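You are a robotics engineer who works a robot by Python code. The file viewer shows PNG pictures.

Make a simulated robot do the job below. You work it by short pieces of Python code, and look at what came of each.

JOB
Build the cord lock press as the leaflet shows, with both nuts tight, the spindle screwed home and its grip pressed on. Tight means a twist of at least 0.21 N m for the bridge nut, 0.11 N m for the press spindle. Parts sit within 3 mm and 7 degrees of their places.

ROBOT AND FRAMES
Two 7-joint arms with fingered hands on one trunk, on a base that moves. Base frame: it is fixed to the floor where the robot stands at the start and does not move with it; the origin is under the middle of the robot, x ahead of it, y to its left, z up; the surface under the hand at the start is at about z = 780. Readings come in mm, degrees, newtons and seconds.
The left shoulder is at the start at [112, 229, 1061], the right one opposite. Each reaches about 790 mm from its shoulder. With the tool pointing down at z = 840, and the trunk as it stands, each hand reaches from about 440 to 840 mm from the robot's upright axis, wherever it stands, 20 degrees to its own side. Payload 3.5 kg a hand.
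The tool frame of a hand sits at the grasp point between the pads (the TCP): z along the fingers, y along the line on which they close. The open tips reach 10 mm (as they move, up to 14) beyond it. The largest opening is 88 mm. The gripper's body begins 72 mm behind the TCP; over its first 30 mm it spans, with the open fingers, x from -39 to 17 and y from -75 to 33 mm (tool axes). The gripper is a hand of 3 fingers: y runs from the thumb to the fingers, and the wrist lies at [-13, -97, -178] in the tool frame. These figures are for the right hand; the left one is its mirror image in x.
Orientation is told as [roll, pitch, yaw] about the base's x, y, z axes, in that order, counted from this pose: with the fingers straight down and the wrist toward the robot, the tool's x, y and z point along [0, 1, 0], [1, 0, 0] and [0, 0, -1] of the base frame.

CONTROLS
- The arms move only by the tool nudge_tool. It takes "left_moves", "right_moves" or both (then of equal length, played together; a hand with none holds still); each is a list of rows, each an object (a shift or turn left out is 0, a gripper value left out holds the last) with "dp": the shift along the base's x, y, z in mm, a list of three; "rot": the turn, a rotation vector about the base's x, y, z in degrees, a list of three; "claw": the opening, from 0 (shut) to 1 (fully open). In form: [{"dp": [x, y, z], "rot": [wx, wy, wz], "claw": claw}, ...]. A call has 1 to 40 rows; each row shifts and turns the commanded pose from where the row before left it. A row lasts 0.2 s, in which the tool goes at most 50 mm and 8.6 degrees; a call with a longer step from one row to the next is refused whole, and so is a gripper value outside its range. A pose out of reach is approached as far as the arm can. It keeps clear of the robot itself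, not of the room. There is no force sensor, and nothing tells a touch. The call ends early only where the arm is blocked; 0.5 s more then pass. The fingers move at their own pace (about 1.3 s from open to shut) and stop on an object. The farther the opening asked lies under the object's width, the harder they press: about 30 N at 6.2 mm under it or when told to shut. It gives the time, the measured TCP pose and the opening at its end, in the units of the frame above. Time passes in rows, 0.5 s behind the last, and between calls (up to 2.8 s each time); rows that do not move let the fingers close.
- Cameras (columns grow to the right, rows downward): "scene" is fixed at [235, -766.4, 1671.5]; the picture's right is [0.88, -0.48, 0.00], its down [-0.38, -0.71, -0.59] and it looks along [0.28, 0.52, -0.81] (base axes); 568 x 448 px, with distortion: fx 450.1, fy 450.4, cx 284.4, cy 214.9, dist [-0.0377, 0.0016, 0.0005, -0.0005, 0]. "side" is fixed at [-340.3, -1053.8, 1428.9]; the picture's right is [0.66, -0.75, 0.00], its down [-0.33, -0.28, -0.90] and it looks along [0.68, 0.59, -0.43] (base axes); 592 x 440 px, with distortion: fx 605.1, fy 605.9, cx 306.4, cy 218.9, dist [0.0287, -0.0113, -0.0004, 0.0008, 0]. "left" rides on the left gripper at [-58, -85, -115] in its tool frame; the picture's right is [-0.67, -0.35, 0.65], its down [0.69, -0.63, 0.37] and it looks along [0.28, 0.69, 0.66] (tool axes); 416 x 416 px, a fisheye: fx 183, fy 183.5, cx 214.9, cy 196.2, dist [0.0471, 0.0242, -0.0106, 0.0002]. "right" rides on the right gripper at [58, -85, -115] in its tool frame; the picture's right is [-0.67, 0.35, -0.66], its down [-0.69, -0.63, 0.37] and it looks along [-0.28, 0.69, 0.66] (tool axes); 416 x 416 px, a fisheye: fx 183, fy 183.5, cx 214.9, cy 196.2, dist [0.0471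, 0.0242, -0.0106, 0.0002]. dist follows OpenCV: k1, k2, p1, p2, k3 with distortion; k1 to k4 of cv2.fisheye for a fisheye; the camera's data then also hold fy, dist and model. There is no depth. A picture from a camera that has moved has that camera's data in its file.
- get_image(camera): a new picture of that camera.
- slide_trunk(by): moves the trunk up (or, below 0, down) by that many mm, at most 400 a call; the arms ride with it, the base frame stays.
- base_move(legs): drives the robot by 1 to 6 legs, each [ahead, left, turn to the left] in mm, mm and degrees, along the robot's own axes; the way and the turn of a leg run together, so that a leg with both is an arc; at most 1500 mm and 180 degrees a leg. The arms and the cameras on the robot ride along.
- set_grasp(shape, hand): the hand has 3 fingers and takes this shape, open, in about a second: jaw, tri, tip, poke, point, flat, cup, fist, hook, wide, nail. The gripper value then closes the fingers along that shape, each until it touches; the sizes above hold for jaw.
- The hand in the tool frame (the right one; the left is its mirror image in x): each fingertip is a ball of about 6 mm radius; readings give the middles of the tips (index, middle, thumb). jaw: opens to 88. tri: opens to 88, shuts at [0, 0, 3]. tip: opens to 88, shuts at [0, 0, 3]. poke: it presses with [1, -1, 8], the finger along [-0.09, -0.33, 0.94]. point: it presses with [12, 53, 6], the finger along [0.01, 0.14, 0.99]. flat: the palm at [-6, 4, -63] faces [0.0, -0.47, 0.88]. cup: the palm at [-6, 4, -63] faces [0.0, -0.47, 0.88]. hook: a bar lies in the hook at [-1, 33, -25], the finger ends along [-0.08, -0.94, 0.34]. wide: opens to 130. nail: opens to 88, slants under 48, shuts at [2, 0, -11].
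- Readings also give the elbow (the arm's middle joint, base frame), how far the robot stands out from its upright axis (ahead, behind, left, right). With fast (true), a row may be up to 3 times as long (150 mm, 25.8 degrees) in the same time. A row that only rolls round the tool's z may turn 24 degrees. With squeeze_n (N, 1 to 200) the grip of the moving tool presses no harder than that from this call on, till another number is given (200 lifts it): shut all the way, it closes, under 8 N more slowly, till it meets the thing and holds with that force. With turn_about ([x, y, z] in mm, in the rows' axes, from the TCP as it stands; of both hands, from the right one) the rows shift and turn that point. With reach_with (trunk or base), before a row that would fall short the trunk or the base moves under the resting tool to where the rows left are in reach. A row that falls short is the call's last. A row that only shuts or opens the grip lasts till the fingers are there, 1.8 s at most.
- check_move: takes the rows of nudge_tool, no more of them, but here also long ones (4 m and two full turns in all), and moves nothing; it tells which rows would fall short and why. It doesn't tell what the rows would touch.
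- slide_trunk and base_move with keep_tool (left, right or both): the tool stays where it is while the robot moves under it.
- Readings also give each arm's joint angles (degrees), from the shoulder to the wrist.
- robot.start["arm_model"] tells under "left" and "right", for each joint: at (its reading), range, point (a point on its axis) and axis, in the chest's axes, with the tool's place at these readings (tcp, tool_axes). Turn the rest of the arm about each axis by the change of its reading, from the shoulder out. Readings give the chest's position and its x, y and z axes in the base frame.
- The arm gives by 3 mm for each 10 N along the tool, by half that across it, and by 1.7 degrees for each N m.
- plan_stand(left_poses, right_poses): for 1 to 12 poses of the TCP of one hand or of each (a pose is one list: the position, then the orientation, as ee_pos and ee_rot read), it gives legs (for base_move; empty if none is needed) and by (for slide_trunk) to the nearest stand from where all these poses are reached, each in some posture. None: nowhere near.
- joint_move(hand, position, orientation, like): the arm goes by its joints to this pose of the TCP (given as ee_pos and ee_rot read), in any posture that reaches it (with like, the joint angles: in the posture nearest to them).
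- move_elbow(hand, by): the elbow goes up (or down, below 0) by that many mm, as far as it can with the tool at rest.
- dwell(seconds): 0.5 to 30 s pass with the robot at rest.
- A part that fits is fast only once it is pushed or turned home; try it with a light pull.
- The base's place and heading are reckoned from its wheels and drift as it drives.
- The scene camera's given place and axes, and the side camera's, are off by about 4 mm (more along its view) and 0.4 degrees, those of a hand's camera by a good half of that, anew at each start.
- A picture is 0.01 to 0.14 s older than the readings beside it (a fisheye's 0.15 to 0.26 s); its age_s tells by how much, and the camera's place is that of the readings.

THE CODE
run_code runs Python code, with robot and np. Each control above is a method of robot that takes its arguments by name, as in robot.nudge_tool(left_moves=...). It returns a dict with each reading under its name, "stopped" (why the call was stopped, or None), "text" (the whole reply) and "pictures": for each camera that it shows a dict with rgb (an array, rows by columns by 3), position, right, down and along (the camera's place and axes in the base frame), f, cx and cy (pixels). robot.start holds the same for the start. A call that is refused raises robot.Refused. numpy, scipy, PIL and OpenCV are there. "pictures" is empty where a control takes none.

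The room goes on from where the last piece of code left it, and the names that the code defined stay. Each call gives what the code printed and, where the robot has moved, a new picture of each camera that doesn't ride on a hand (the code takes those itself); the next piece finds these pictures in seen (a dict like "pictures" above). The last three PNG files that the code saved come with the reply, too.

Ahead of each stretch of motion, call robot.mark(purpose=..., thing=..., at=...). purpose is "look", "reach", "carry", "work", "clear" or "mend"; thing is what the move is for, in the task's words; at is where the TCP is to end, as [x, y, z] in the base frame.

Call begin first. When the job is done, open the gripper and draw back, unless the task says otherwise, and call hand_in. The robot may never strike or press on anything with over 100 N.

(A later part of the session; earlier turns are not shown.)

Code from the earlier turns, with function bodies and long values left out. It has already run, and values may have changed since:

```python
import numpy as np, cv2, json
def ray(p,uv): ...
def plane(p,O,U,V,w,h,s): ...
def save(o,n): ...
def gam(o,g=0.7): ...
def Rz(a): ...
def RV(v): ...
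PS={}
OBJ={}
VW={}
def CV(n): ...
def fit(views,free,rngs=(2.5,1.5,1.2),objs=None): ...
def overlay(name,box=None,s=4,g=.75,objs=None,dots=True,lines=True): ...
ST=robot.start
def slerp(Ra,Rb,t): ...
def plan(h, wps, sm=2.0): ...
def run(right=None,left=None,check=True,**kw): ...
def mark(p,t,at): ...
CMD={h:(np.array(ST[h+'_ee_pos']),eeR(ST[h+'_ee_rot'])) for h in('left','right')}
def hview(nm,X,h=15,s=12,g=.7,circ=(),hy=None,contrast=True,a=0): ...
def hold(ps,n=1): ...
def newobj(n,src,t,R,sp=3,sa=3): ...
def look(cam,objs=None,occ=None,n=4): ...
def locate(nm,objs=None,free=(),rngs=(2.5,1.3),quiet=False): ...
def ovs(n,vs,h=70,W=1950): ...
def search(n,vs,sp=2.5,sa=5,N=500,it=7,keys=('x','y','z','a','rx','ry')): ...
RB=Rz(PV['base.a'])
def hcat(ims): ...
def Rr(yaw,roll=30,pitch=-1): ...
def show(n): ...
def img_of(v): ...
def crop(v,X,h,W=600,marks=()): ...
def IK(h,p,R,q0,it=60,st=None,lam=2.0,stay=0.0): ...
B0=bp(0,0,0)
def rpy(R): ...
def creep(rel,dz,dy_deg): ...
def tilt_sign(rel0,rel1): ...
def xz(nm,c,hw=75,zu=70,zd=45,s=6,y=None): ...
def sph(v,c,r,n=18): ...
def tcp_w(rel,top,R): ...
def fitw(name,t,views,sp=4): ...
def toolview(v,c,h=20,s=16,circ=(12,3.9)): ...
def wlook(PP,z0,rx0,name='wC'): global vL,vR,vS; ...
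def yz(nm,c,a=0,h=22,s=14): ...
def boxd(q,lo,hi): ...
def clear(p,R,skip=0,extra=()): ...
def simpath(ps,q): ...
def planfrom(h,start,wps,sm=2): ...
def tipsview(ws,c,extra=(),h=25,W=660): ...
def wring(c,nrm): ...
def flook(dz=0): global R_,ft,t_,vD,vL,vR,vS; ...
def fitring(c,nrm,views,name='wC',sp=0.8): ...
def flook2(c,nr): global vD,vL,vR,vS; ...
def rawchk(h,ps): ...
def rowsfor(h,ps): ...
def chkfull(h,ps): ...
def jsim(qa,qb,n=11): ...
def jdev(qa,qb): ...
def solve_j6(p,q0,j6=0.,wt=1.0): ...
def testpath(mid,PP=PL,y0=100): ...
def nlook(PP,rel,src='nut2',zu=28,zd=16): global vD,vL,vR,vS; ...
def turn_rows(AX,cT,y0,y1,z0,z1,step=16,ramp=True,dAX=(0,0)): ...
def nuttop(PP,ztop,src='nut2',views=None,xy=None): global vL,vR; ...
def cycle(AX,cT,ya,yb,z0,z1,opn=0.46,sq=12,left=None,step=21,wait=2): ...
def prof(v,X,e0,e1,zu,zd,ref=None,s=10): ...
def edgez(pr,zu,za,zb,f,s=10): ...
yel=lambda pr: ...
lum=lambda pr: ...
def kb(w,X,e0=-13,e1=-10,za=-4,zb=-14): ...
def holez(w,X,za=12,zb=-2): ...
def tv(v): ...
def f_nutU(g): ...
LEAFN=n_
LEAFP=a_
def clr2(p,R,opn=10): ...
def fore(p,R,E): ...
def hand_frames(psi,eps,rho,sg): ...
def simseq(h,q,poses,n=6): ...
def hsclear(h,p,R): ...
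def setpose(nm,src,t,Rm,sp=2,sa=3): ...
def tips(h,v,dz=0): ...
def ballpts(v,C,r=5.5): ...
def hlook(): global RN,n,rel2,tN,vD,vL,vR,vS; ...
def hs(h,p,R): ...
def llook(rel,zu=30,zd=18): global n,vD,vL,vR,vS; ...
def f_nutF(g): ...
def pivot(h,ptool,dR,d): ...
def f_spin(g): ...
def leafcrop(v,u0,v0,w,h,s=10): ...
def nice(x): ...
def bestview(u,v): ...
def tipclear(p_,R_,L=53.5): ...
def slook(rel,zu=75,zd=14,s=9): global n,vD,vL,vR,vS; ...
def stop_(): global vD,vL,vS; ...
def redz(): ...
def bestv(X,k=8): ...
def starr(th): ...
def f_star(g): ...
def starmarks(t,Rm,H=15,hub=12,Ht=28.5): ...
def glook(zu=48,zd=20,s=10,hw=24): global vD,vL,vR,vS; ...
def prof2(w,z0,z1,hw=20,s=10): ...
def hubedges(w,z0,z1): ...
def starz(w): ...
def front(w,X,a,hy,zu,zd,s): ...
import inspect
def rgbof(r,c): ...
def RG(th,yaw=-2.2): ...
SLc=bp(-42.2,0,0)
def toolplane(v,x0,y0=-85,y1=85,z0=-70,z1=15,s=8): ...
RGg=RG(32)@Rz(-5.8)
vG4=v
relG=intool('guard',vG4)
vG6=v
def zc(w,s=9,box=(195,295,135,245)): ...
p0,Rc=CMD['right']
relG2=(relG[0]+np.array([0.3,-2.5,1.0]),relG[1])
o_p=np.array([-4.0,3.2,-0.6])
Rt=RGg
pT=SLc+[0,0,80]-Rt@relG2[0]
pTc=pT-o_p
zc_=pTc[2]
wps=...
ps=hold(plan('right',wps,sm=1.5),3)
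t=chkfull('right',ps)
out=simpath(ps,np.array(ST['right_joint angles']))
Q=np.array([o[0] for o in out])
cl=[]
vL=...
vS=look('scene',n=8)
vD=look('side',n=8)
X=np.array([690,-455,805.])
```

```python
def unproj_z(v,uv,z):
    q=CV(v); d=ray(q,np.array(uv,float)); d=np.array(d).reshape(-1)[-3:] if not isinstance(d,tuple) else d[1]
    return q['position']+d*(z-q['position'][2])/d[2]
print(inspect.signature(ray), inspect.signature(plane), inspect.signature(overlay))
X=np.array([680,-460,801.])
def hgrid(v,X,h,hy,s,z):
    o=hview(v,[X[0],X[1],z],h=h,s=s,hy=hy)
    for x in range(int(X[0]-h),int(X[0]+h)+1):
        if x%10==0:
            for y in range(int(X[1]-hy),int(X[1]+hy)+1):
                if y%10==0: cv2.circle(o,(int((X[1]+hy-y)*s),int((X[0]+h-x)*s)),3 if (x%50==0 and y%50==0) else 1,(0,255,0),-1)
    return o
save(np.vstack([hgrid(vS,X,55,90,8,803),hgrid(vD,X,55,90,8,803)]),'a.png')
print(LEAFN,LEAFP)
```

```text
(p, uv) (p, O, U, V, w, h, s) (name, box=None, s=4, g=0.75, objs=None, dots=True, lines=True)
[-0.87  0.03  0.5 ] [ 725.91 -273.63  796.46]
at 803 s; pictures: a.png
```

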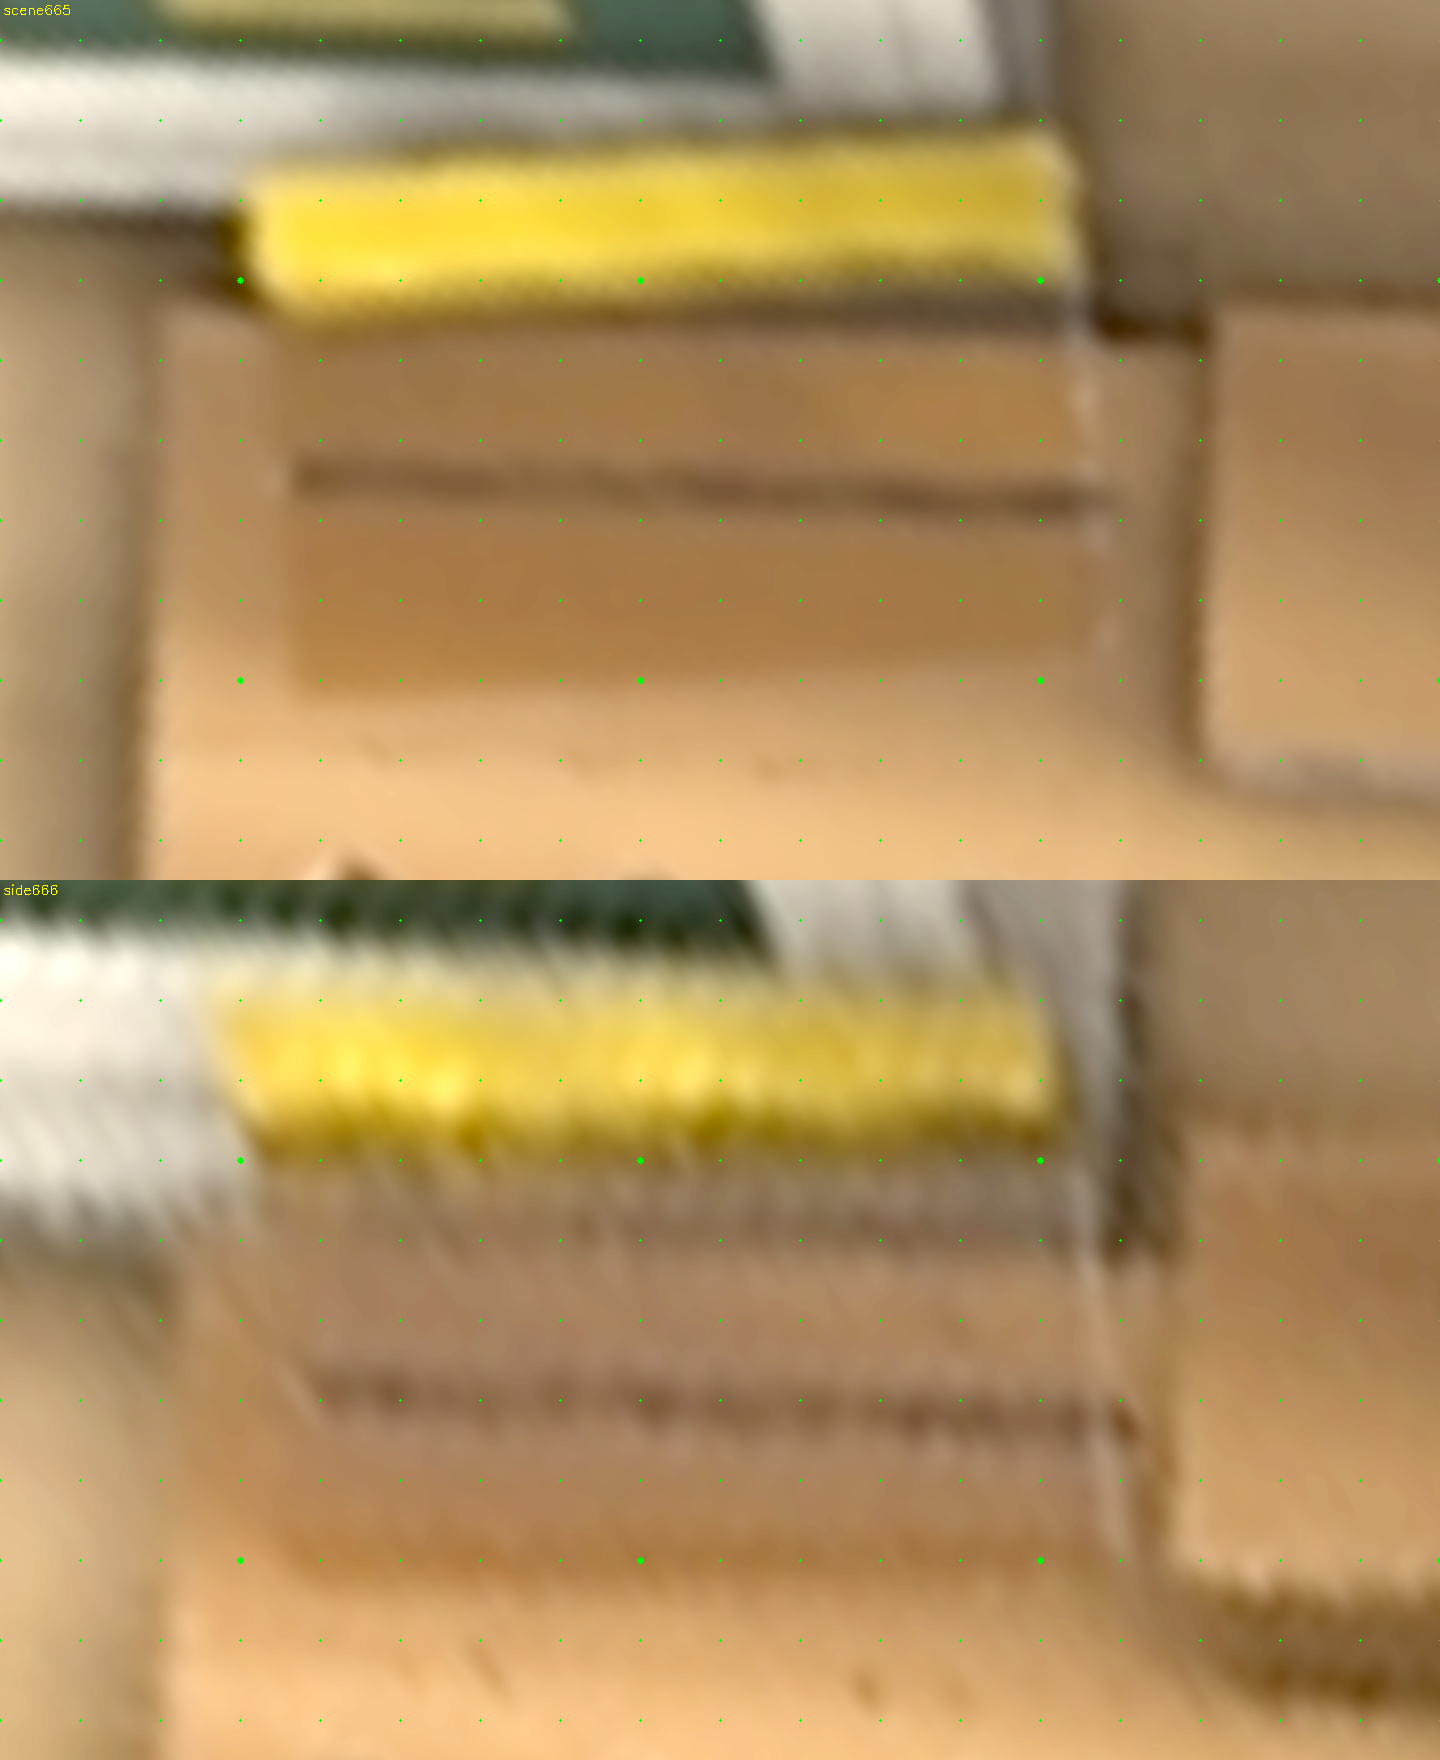

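```python
def f_g2(g): return [('box',-6,6,-49.8,49.8,-5.1,5.1,dict(n=(2,24,2),bot=1))]
OBJ['gl']=(f_g2,'S_gd')
newobj('gl','gl',np.array([703.,-454,806]),Rz(3)@RV([0,-4,0]),2,3)
for w in (vS,vD,vL):
    VW[w]['objs']=list(VW[w]['objs'])+['gl']
vs=[vS,vD,vL]
search('gl',vs,sp=2,sa=2,keys=('x','y','z','a','rx')); 
PS['gl.ry']=0
fit(vs,['gl'],(1.5,1.2,1.0),['gl']); show('gl')
save(ovs('gl',vs,h=70),'a.png')
```

```text
{'scene665': (63, 0.25), 'side666': (51, 0.17), 'left662': (47, 0.34)}
gl {'x': 706.74, 'y': -453.53, 'z': 802.07, 'a': 3.91, 'rx': 2.32, 'ry': -4.0}
at 803 s; pictures: a.png
```

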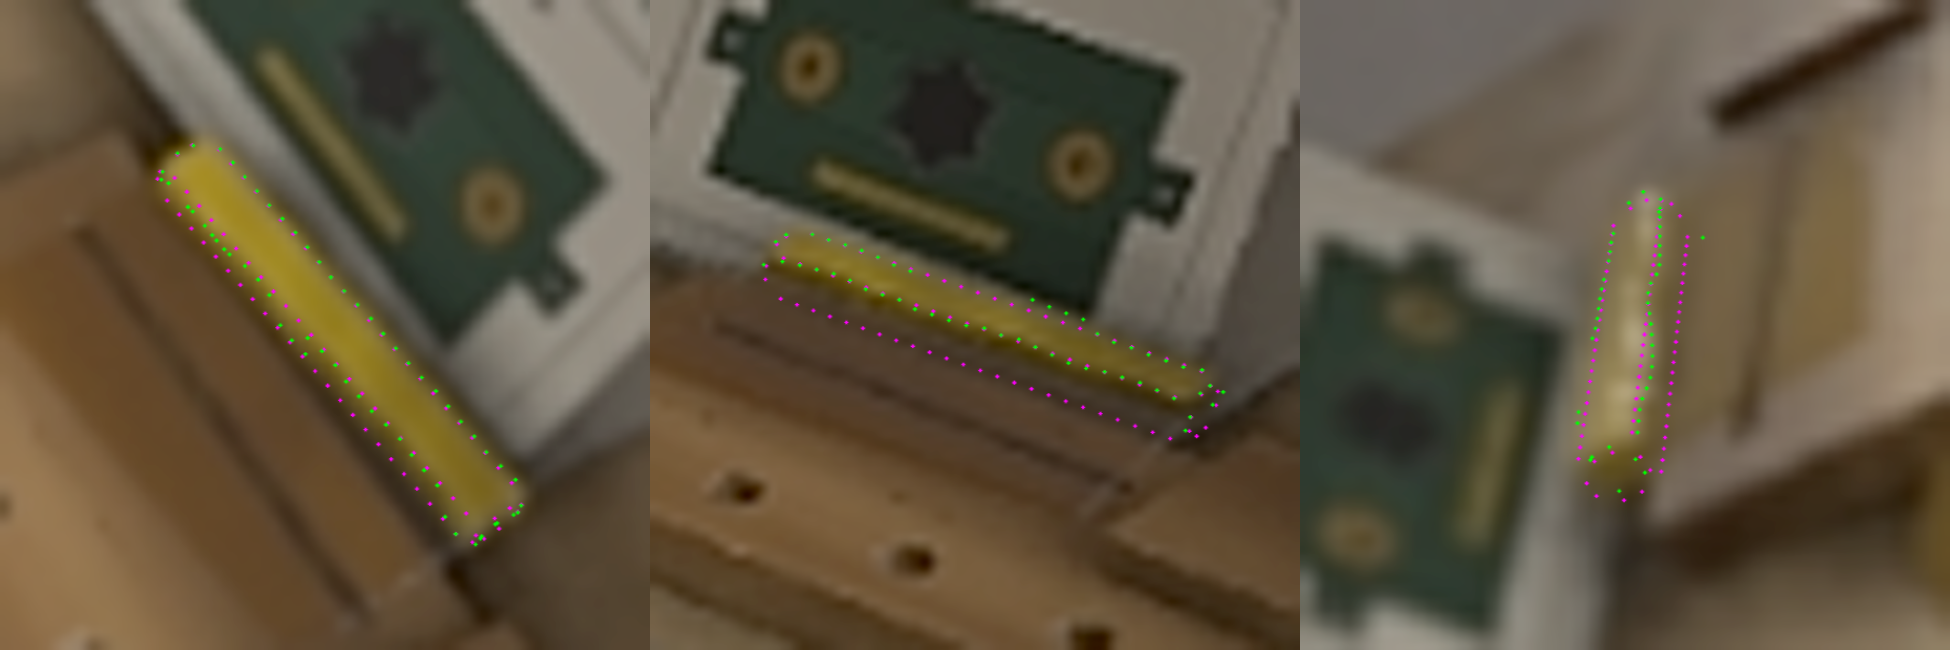

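```python
BAR=np.array([706.7,-453.5,802.5]); 
def RGl(th,yaw=3.5,al=-5.8,ro=0): return Rz(yaw)@RV([0,-th,0])@Rr(90,0,0)@Rz(al)@RV([ro,0,0])
relc=np.array([-3.8,0.5,-3.0])
Rp=RGl(-5); pp_=BAR-Rp@relc
q0=np.array(ST['right_joint angles']); pc,Rc=CMD['right']
for thf in (55,65,75,85):
    Rf=RGl(thf,-2.23); pf=SLc+[0,0,44]-Rf@relc
    poses=[(pc,Rc),(pc+[-15,-60,20],Rc),(np.array([520,-380,920.]),slerp(Rc,Rp,.4)),(pp_+[-15,0,50],Rp),(pp_,Rp),(pp_+[-20,0,45],Rp),(np.array([560,-420,880.]),slerp(Rp,Rf,.55)),(np.array([466,-340,880.]),slerp(Rp,Rf,.9)),(pf+[-6,0,30],Rf),(pf,Rf)]
    Q,em,pts=simseq('right',q0,poses,n=10)
    print(thf,'err',round(em,2),'maxstep',np.abs(np.diff(Q,axis=0)).max(1).reshape(-1,10).max(1).round(0))
    for i in (20,30,40,50,60,70,80,90): print('   ',Q[i].round(0))
    cam=pf+Rf@[58,-85,-115]; W=pf+Rf@[-13,-97,-178]
    print('   elbow',pts[3].round(0),'cam',cam.round(0),'wrist',W.round(0))
    print(chkfull('right',[[p,R,None] for p,R in poses[1:]])[:500])
```

```text
55 err 79.27 maxstep [ 3. 18.  5.  1.  1. 14.  5. 23.  2.]
    [-66. 120.  78.  87. 164. -77. -77.]
    [-66. 147.  63.  51. 164. -79. -80.]
    [-66. 147.  56.  56. 164. -67. -86.]
    [-66. 147.  63.  52. 164. -79. -80.]
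    [-66. 122.  69.  83. 164. -62. -98.]
    [ -66.   99.   66.  124.  145.  -24. -112.]
    [-66. 120.  67. 139.  19. -25.  21.]
    [-66. 125.  60. 137.   0. -26.  37.]
   elbow [ 222. -493. 1121.] cam [ 348. -277.  869.] wrist [ 337. -282.  964.]
right hand would fall short: row 2, 3, 4, 5, 6 (row 2: joint 1, 5 at its end (1 is at the shoulder); short by 10.0 mm and 1.0 degrees; another posture of the arm reaches the last pose; with reach_with the robot looks for a place from which the rows are in reach)
right fingertips at the last pose, as now bent (base frame): [[468.0, -144.0, 833.0], [475.0, -138.0, 844.0], [471.0, -240.0, 847.0]]
65 err 79.27 maxstep [ 3. 18.  5.  1.  1. 16.  5. 60.  7.]
    [-66. 120.  78.  87. 164. -77. -77.]
    [-66. 147.  63.  51. 164. -79. -80.]
    [-66. 147.  56.  56. 164. -67. -86.]
    [-66. 147.  63.  52. 164. -79. -80.]
    [ -66.  119.   68.   86.  164.  -56. -105.]
    [ -63.   97.   59.  127.  157.  -14. -139.]
    [ 10.  53.   4. 144.  80. -58. -62.]
    [ 13.  40.  -1. 143.  64. -68. -56.]
   elbow [ 123. -431.  792.] cam [ 346. -277.  847.] wrist [ 319. -281.  939.]
right hand would fall short: row 2, 3, 4, 5, 6, 8, 9 (row 2: joint 1, 5 at its end (1 is at the shoulder); short by 10.0 mm and 1.0 degrees; another posture of the arm reaches the last pose; with reach_with the robot looks for a place from which the rows are in reach)
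right fingertips at the last pose, as now bent (base frame): [[470.0, -144.0, 833.0], [475.0, -138.0, 845.0], [471.0, -240.0, 847.0]]
75 err 79.27 maxstep [ 3. 18.  5.  1.  1. 13. 31. 13.  1.]
    [-66. 120.  78.  87. 164. -77. -77.]
    [-66. 147.  63.  51. 164. -79. -80.]
    [-66. 147.  56.  56. 164. -67. -86.]
    [-66. 147.  63.  52. 164. -79. -80.]
    [ -66.  117.   67.   89.  164.  -49. -112.]
    [ -39.   88.   37.  130.  142.  -11. -136.]
    [ -40.  137.   24.  144.  120.   61. -138.]
    [ -50.  142.   27.  139.  115.   67. -138.]
   elbow [ 280. -438. 1150.] cam [ 348. -277.  826.] wrist [ 306. -280.  912.]
right hand would fall short: row 2, 3, 4, 5, 6, 7 (row 2: joint 1, 5 at its end (1 is at the shoulder); short by 10.0 mm and 1.0 degrees; another posture of the arm reaches the last pose; with reach_with the robot looks for a place from which the rows are in reach)
right fingertips at the last pose, as now bent (base frame): [[473.0, -144.0, 833.0], [476.0, -138.0, 846.0], [471.0, -240.0, 848.0]]
85 err 79.27 maxstep [ 3. 18.  5.  1.  1. 14. 47. 10.  3.]
    [-66. 120.  78.  87. 164. -77. -77.]
    [-66. 147.  63.  51. 164. -79. -80.]
    [-66. 147.  56.  56. 164. -67. -86.]
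    [-66. 147.  63.  52. 164. -79. -80.]
    [ -66.  115.   66.   93.  164.  -43. -119.]
    [ -29.   79.   27.  131.  138.  -11. -145.]
    [  26.   86.  -40.  144.  129.   36. -172.]
    [  39.   86.  -60.  143.  121.   45. -172.]
   elbow [ 197. -526.  991.] cam [ 354. -277.  805.] wrist [ 297. -280.  882.]
right hand would fall short: row 2, 3, 4, 5, 6, 7, 8, 9 (row 2: joint 1, 5 at its end (1 is at the shoulder); short by 10.0 mm and 1.0 degrees; another posture of the arm reaches the last pose; with reach_with the robot looks for a place from which the rows are in reach)
right fingertips at the last pose, as now bent (base frame): [[475.0, -144.0, 833.0], [476.0, -138.0, 847.0], [471.0, -240.0, 849.0]]
at 803 s; pictures: scene, side
```

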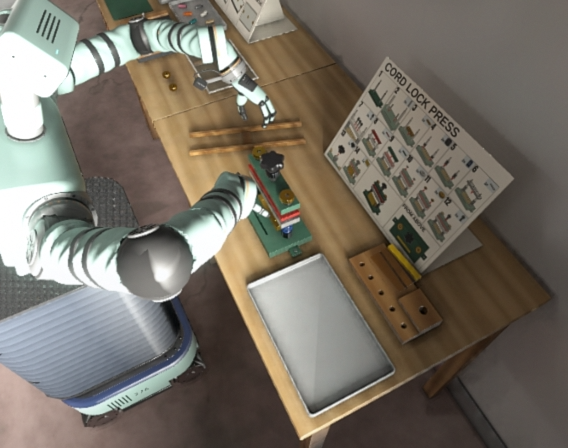

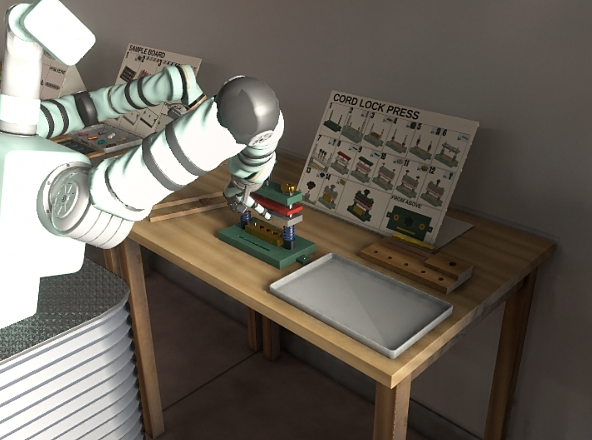

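```python
def pose6(p,R): return [float(x) for x in p]+[float(x) for x in rpy(R)]
for th in (-5,0,5):
    Rp=RGl(th); pp_=BAR-Rp@relc
    print(th,robot.plan_stand(right_poses=[pose6(pp_,Rp)])['text'][:200])
Rp=RGl(0); pp_=BAR-Rp@relc
for thf in (40,70,85):
    Rf=RGl(thf,-2.23); pf=SLc+[0,0,44]-Rf@relc
    print(thf,'alone',robot.plan_stand(right_poses=[pose6(pf,Rf)])['text'][:200])
    print(thf,'both',robot.plan_stand(right_poses=[pose6(pp_,Rp),pose6(pf,Rf)])['text'][:200])
for th in (25,30,35,40,45,50):
    Rp=RGl(th,al=2.6); pp_=BAR-Rp@np.array([2.7,0.5,-3])+[4,-3,0]
    W=pp_+Rp@[-13,-97,-178]
    print('C',th,round(np.linalg.norm(W-[112,-229,1061])),robot.plan_stand(right_poses=[pose6(pp_,Rp)])['text'][:200])
for w,nm in ((vG4,'a'),(vG6,'b')): pass
save(np.vstack([toolplane(vG4,0),toolplane(vG6,0)]),'a.png')
```

```text
-5 legs: [[225.0, -150.0, 0.0]]
by: 0.0
0 legs: [[225.0, -150.0, 0.0]]
by: 0.0
5 legs: [[225.0, -75.0, 0.0]]
by: 0.0
40 alone legs: []
by: 0.0
40 both legs: [[150.0, -375.0, 0.0], [0.0, 0.0, 15.0]]
by: 0.0
70 alone legs: []
by: 0.0
70 both legs: [[150.0, -375.0, 0.0], [0.0, 0.0, 15.0]]
by: 0.0
85 alone legs: []
by: 0.0
85 both legs: [[150.0, -375.0, 0.0], [0.0, 0.0, 15.0]]
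by: 0.0
C 25 641 legs: [[150.0, -150.0, 0.0]]
by: 0.0
C 30 630 legs: [[150.0, -75.0, 0.0]]
by: 0.0
C 35 621 legs: [[150.0, -75.0, 0.0]]
by: 0.0
C 40 612 legs: [[75.0, -75.0, 0.0]]
by: -100.0
C 45 605 legs: [[75.0, -75.0, 0.0]]
by: -100.0
C 50 599 legs: [[75.0, -75.0, 0.0]]
by: -100.0
at 803 s; pictures: scene, side, a.png
```

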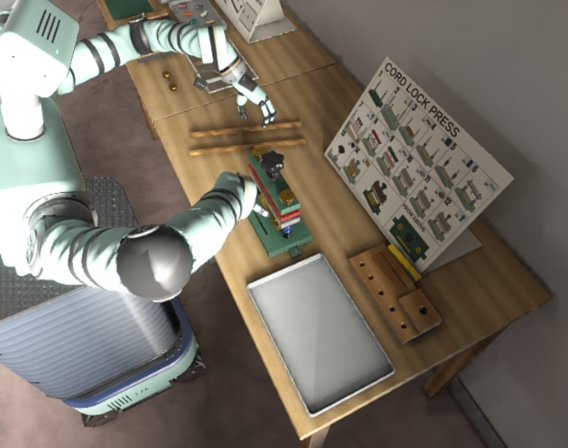

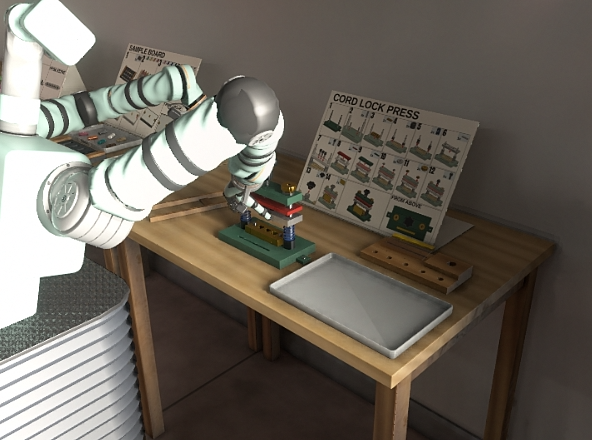

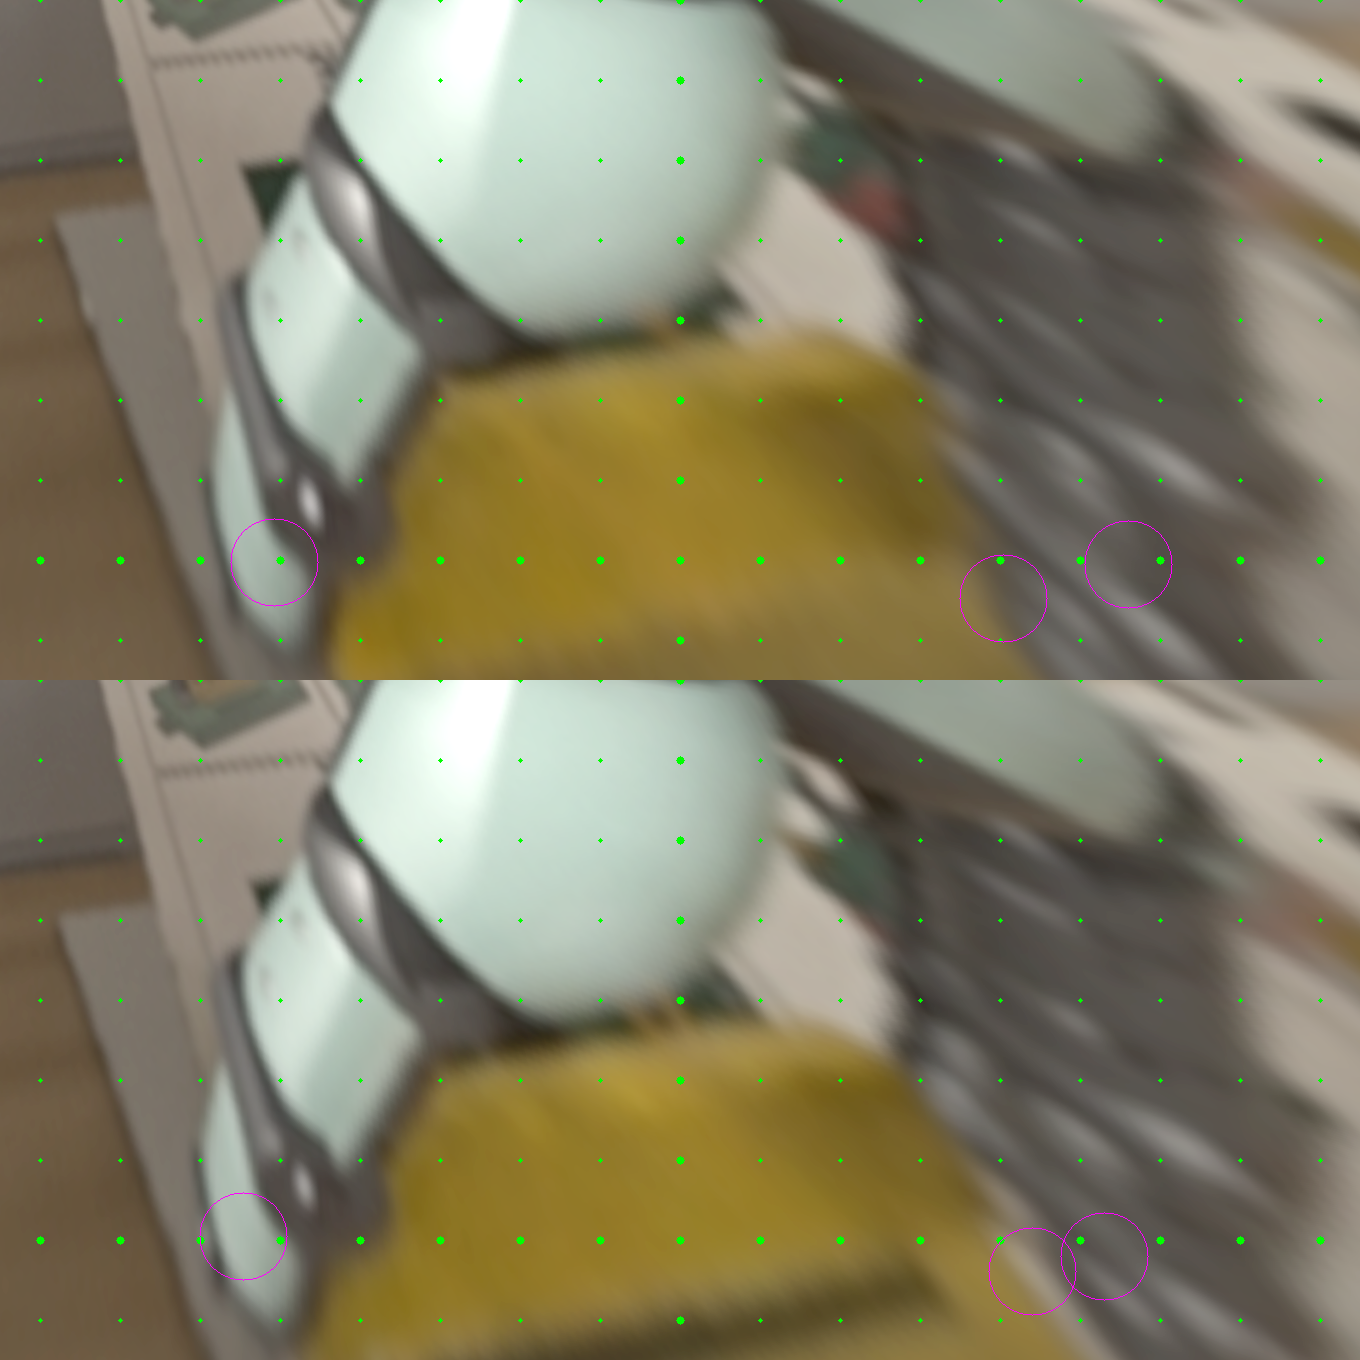

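```python
print(robot.start['stands out'], robot.start['chest position'], robot.start['trunk travel left (down, up)'])
def plan_view(v,z,x0,x1,y0,y1,s):
    q=CV(v); o=plane(q,np.array([x1,y1,z],float),[0,-1,0],[-1,0,0],int(y1-y0),int(x1-x0),s); o=gam(o,.7).copy()
    for x in range(int(np.ceil(x0/50)*50),int(x1)+1,50):
        for y in range(int(np.ceil(y0/50)*50),int(y1)+1,50):
            cv2.circle(o,(int((y1-y)*s),int((x1-x)*s)),4 if (x==0 or y==0) else (2 if x%100==0 and y%100==0 else 1),(0,255,0),-1)
    cv2.putText(o,'z=%d'%z,(3,14),0,.5,(255,255,0),1)
    return o
save(np.vstack([np.hstack([plan_view(vS,z,-300,500,-800,150,1) for z in (0,783)]),np.hstack([plan_view(vS,z,-300,500,-800,150,1) for z in (200,650)])]),'a.png')
save(cv2.resize(gam(img_of(vD).astype(np.uint8),.6),None,fx=2.5,fy=2.5,interpolation=cv2.INTER_CUBIC),'b.png')
```

```text
[527.0, 238.0, 295.0, 549.0] [57.4, -2.4, 1038.0] [-125.0, 330.0]
at 803 s; pictures: a.png, b.png
```

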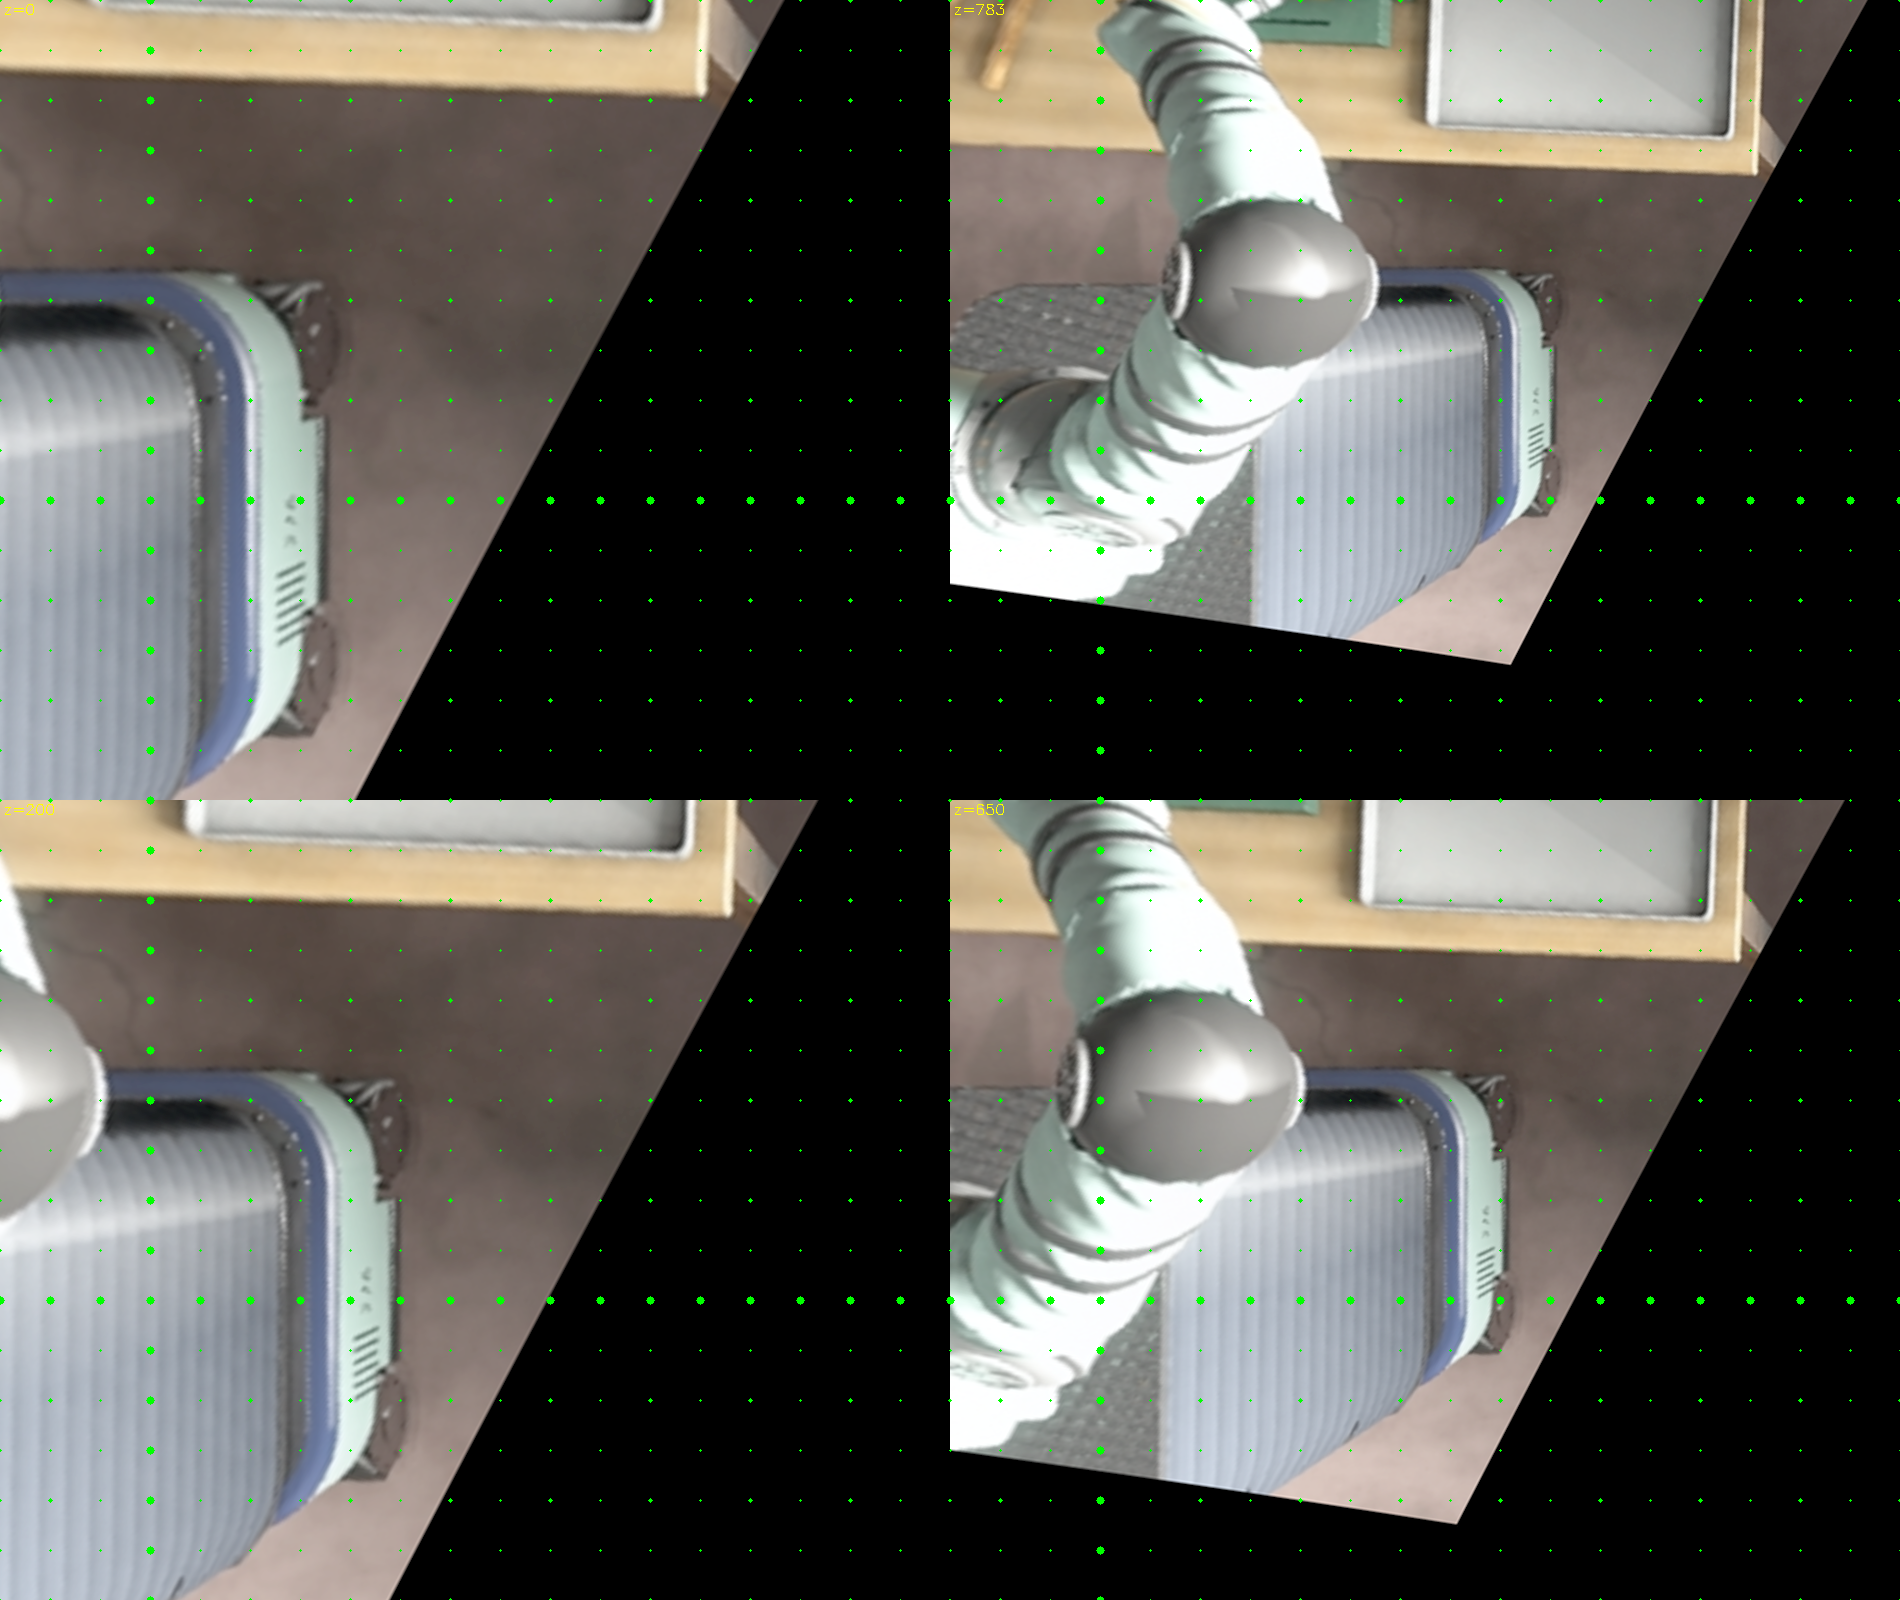

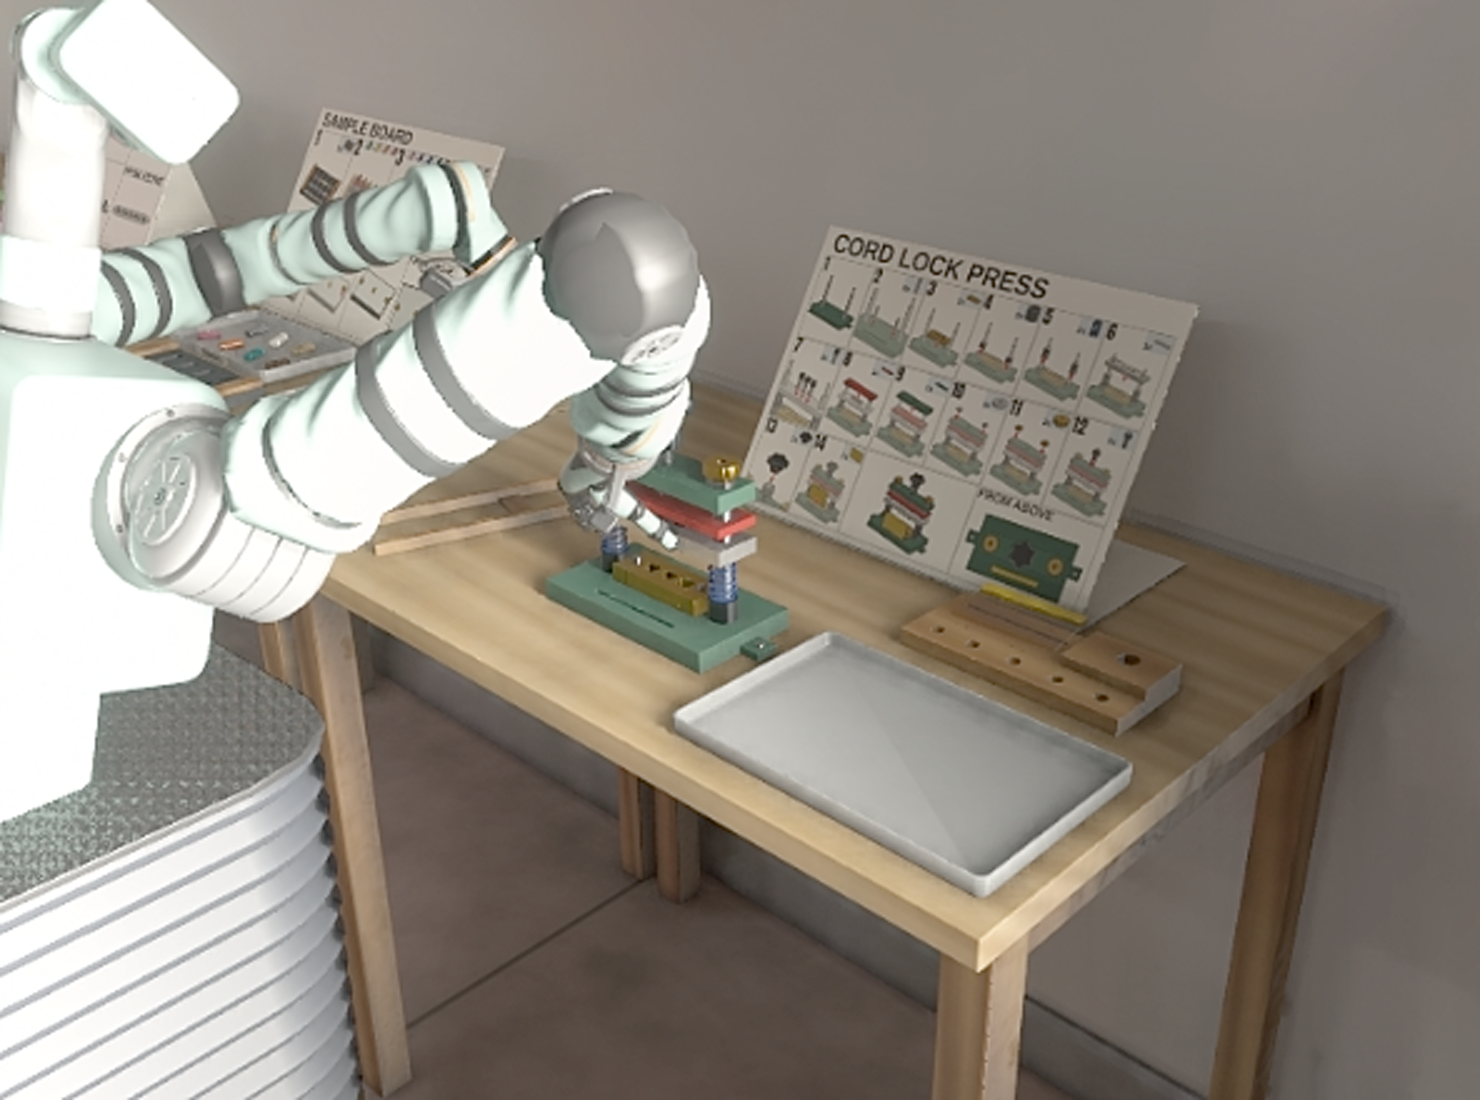

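```python
def fakeST(dx,dy,turn,dz=0):
    s=dict(ST); Rt_=Rz(turn); o=np.array([ST['robot x, y, heading'][0],ST['robot x, y, heading'][1],0])
    s['chest position']=(Rt_@(np.array(ST['chest position'])-o)+o+[dx,dy,dz]).tolist()
    s['chest axes']=[(Rt_@np.array(a)).tolist() for a in ST['chest axes']]
    return s
mA=robot.start['arm_model']['right']; loA,hiA=np.array(mA['range']).T
def seq(h,q,poses,st,n=10):
    Q=[q]; em=0; E=[]
    for (p0,Ra),(p1,Rb) in zip(poses[:-1],poses[1:]):
        for k in range(1,n+1):
            q,e,pts=IK(h,p0+(p1-p0)*k/n,slerp(Ra,Rb,k/n),q,st=st,it=15); em=max(em,e); Q.append(q.copy()); E.append(pts[3].copy())
    return np.array(Q),em,np.array(E)
oc=np.array([4,-3,0.])
Rp=RGl(-7); pp_=BAR-Rp@relc+oc
qA=np.array([83.9,83.6,-70.9,58.7,164.8,-75.6,-95.4])
for stand in [(55,-300,0),(55,-380,0),(40,-330,10),(30,-300,15),(20,-380,20),(50,-220,15)]:
    st=fakeST(*stand)
    q,e,pts=IK('right',pp_,Rp,qA,st=st,it=200)
    print(stand,'pick',q.round(0),round(e,1),'elbow',pts[3].round(0))
    for thf in (62,83):
        Rf=RGl(thf,-2.23); pf=SLc+[0,0,44]-Rf@relc+oc
        poses=[(pp_,Rp),(pp_+[-25,0,50],Rp),(np.array([570,-430,890.]),slerp(Rp,Rf,.55)),(np.array([466,-350,885.]),slerp(Rp,Rf,.95)),(pf+[-6,0,30],Rf),(pf,Rf)]
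        Q,em,E=seq('right',q,poses,st)
        print('    ',thf,'err',round(em,1),'step',np.abs(np.diff(Q,axis=0)).max(1).reshape(-1,10).max(1).round(0),Q[30].round(0),Q[-1].round(0),E[-1].round(0))
```

```text
(55, -300, 0) pick [  96.   34.  -76.   26.  164. -107.  -54.] 0.0 elbow [ 473. -580. 1009.]
     62 err 28.7 step [  4.  12. 106.   7.   1.] [  26.  -23.  -18.  144.   46. -131.  -48.] [ 19. -18. -46. 126.   8. -89. -50.] [ 176. -424.  747.]
     83 err 31.0 step [ 4. 14. 84.  5.  1.] [ -10.  -23.  -31.  144.   27.  -65. -110.] [ -1. -20. -49. 123.  -9. -48. -87.] [  84. -418.  758.]
(55, -380, 0) pick [  99.   24.  -78.   20.  164. -103.  -52.] 0.0 elbow [ 476. -604. 1009.]
     62 err 0.2 step [ 6. 12. 27.  3.  1.] [  54.   18.  -49.  144.   47. -118.    7.] [  66.    1.  -65.  112.   25. -101.   11.] [ 386. -541.  833.]
     83 err 0.2 step [ 6. 14. 38.  4.  0.] [ 27.   7. -51. 143.   6. -87. -40.] [ 37.  -8. -62. 109. -19. -72. -27.] [ 256. -532.  752.]
(40, -330, 10) pick [ 92.  53. -80.  47. 164. -94. -53.] 0.0 elbow [ 486. -634. 1022.]
     62 err 33.4 step [ 2. 10. 79.  8.  1.] [  28.  -23.  -17.  144.   34. -130.  -45.] [ 20. -18. -40. 128.   4. -89. -48.] [ 184. -431.  746.]
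     83 err 158.7 step [ 2. 14. 65.  5.  1.] [ -14.  -23.  -32.  144.   14.  -52. -108.] [  1. -20. -44. 124. -17. -49. -78.] [ 102. -440.  755.]
(30, -300, 15) pick [ 86.  63. -74.  50. 164. -97. -54.] 0.0 elbow [ 482. -620. 1020.]
     62 err 56.0 step [ 2.  9. 75. 10.  1.] [-66. 132.  76. 144.  40. -54.  34.] [-66. 147.  74. 141.  23. -57.  51.] [ 440. -621. 1119.]
     83 err 65.0 step [ 2. 16. 69. 22.  1.] [ -66.  147.   39.  144.   -4. -111.   82.] [-66. 147.  66. 143.   6. -67.  51.] [ 440. -623. 1116.]
(20, -380, 20) pick [ 89.  65. -81.  55. 164. -87. -53.] 0.0 elbow [ 498. -661. 1032.]
     62 err 78.2 step [ 2. 10. 78.  5.  1.] [  26.  -23.  -18.  144.   19. -122.  -47.] [ 23. -18. -33. 125.  -1. -89. -44.] [ 196. -446.  749.]
     83 err 145.6 step [ 2. 14. 84.  6.  1.] [-12. -23. -31. 144.  -2. -50. -96.] [  8. -20. -38. 122. -25. -51. -67.] [ 130. -466.  750.]
(50, -220, 15) pick [  77.   72.  -64.   53.  163. -104.  -55.] 0.1 elbow [ 474. -588. 1015.]
     62 err 71.3 step [ 2.  9. 41. 54.  0.] [ -6. 147. -24. 144.  84.  54. -79.] [ -66.  147.   66.  144.  164.   67. -160.] [ 460. -543. 1116.]
     83 err 70.0 step [ 2. 10. 36. 12.  1.] [ -66.  137.   15.  144.   74.  104. -158.] [ -66.  147.   53.  144.  131.   76. -162.] [ 459. -547. 1111.]
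at 803 s; pictures: none, as the robot has not moved
```

```python
def ride(p,R,a,b):
    Ra,Rb=Rz(a[2]),Rz(b[2]); o=np.array([ST['robot x, y, heading'][0],ST['robot x, y, heading'][1],0])
    return Rb@Ra.T@(p-o-[a[0],a[1],0])+o+[b[0],b[1],0], Rb@Ra.T@R
for sA in [(70,-150,10),(65,-200,8),(60,-260,5),(55,-200,15)]:
    st=fakeST(*sA); q,e,pts=IK('right',pp_,Rp,qA,st=st,it=200)
    print('A',sA,q.round(0),round(e,1),pts[3].round(0))
sA=(60,-200,12); st=fakeST(*sA); q,e,pts=IK('right',pp_,Rp,qA,st=st,it=200)
Q,em,E=seq('right',q,[(pp_,Rp),(pp_+[-25,0,55],Rp)],st); q1=Q[-1]; print(q.round(0),q1.round(0),em)
for sB in [(-130,-50,0),(-160,0,0),(-200,-50,0),(-200,50,0),(-130,50,0),(-150,-100,12),(-200,-100,12),(-200,0,12),(-150,-50,-12)]:
    p1,R1=ride(pp_+[-25,0,55],Rp,sA,sB); st=fakeST(*sB)
    for thf in (62,83):
        Rf=RGl(thf,-2.23); pf=SLc+[0,0,44]-Rf@relc+oc
        poses=[(p1,R1),(np.array([455,-340,900.]),slerp(R1,Rf,.7)),(pf+[-12,-40,35],Rf),(pf+[-3,0,25],Rf),(pf,Rf)]
        Q,em,E=seq('right',q1,poses,st)
        print(sB,p1.round(0),thf,'err',round(em,1),'step',np.abs(np.diff(Q,axis=0)).max(1).reshape(-1,10).max(1).round(0),Q[-1].round(0),E[-1].round(0))
```

```text
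A (70, -150, 10) [  77.   68.  -59.   45.  164. -115.  -56.] 0.0 [ 471. -539. 1005.]
A (65, -200, 8) [  83.   63.  -68.   48.  163. -107.  -55.] 0.1 [ 472. -574. 1011.]
A (60, -260, 5) [  91.   53.  -76.   45.  164. -101.  -54.] 0.0 [ 477. -602. 1016.]
A (55, -200, 15) [  74.   73.  -62.   53.  164. -107.  -56.] 0.0 [ 473. -576. 1014.]
[  78.   69.  -64.   52.  163. -107.  -55.] [  77.   77.  -57.   65.  164. -109.  -45.] 0.09309445408109696
(-130, -50, 0) [ 424. -432.  855.] 62 err 0.0 step [7. 7. 1. 0.] [ 56.  64. -44. 117.  50. -41. -29.] [ 159. -516.  936.]
(-130, -50, 0) [ 424. -432.  855.] 83 err 0.0 step [10. 14.  1.  0.] [ 38.  52. -31. 118.  21. -31. -41.] [ 112. -495.  850.]
(-160, 0, 0) [ 394. -382.  855.] 62 err 0.0 step [6. 8. 1. 0.] [ 56.  69. -44. 109.  64. -31. -47.] [ 119. -480.  957.]
(-160, 0, 0) [ 394. -382.  855.] 83 err 0.2 step [ 8. 19.  1.  0.] [ 38.  56. -28. 110.  37. -21. -58.] [  78. -461.  868.]
(-200, -50, 0) [ 354. -432.  855.] 62 err 0.0 step [6. 6. 1. 0.] [ 64.  58. -47. 100.  62. -36. -46.] [ 124. -485.  937.]
(-200, -50, 0) [ 354. -432.  855.] 83 err 0.0 step [8. 9. 1. 0.] [ 47.  47. -32. 102.  35. -25. -57.] [  84. -466.  854.]
(-200, 50, 0) [ 354. -332.  855.] 62 err 0.0 step [5. 5. 1. 0.] [ 60.  71. -46.  97.  91. -25. -77.] [  83. -431.  971.]
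(-200, 50, 0) [ 354. -332.  855.] 83 err 0.2 step [7. 5. 5. 1.] [  61.   74.  -62.   99.  108.   11. -124.] [  78. -437.  979.]
(-130, 50, 0) [ 424. -332.  855.] 62 err 0.1 step [ 6. 12.  4.  0.] [ 53.  82. -47. 114.  68. -19. -52.] [ 109. -461. 1000.]
(-130, 50, 0) [ 424. -332.  855.] 83 err 0.1 step [13.  5.  2.  0.] [  43.   78.  -45.  115.  135.   14. -158.] [  92. -463.  966.]
(-150, -100, 12) [ 472. -358.  855.] 62 err 0.1 step [ 9. 12.  1.  0.] [ 49.  75. -40. 123.  39. -42. -11.] [ 196. -538.  963.]
(-150, -100, 12) [ 472. -358.  855.] 83 err 0.1 step [11. 34.  2.  1.] [ -64.  147.   45.  116.  124.   65. -139.] [ 240. -450. 1113.]
(-200, -100, 12) [ 422. -358.  855.] 62 err 0.0 step [7. 9. 1. 0.] [ 54.  71. -42. 112.  46. -37. -23.] [ 165. -520.  959.]
(-200, -100, 12) [ 422. -358.  855.] 83 err 0.1 step [10. 22.  1.  0.] [ 36.  57. -27. 112.  14. -31. -30.] [ 123. -506.  867.]
(-200, 0, 12) [ 422. -258.  855.] 62 err 0.2 step [ 9. 35.  7.  1.] [ 49.  89. -47. 110.  54. -14. -36.] [ 120. -466. 1024.]
(-200, 0, 12) [ 422. -258.  855.] 83 err 0.1 step [31.  5.  2.  0.] [  32.   80.  -33.  111.  141.   16. -163.] [  98. -470.  964.]
(-150, -50, -12) [ 312. -539.  855.] 62 err 0.0 step [7. 5. 1. 0.] [ 70.  44. -51. 100.  60. -41. -46.] [ 127. -487.  917.]
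(-150, -50, -12) [ 312. -539.  855.] 83 err 0.0 step [9. 6. 1. 0.] [ 55.  36. -41. 101.  34. -28. -59.] [  87. -467.  843.]
at 803 s; pictures: none, as the robot has not moved
```

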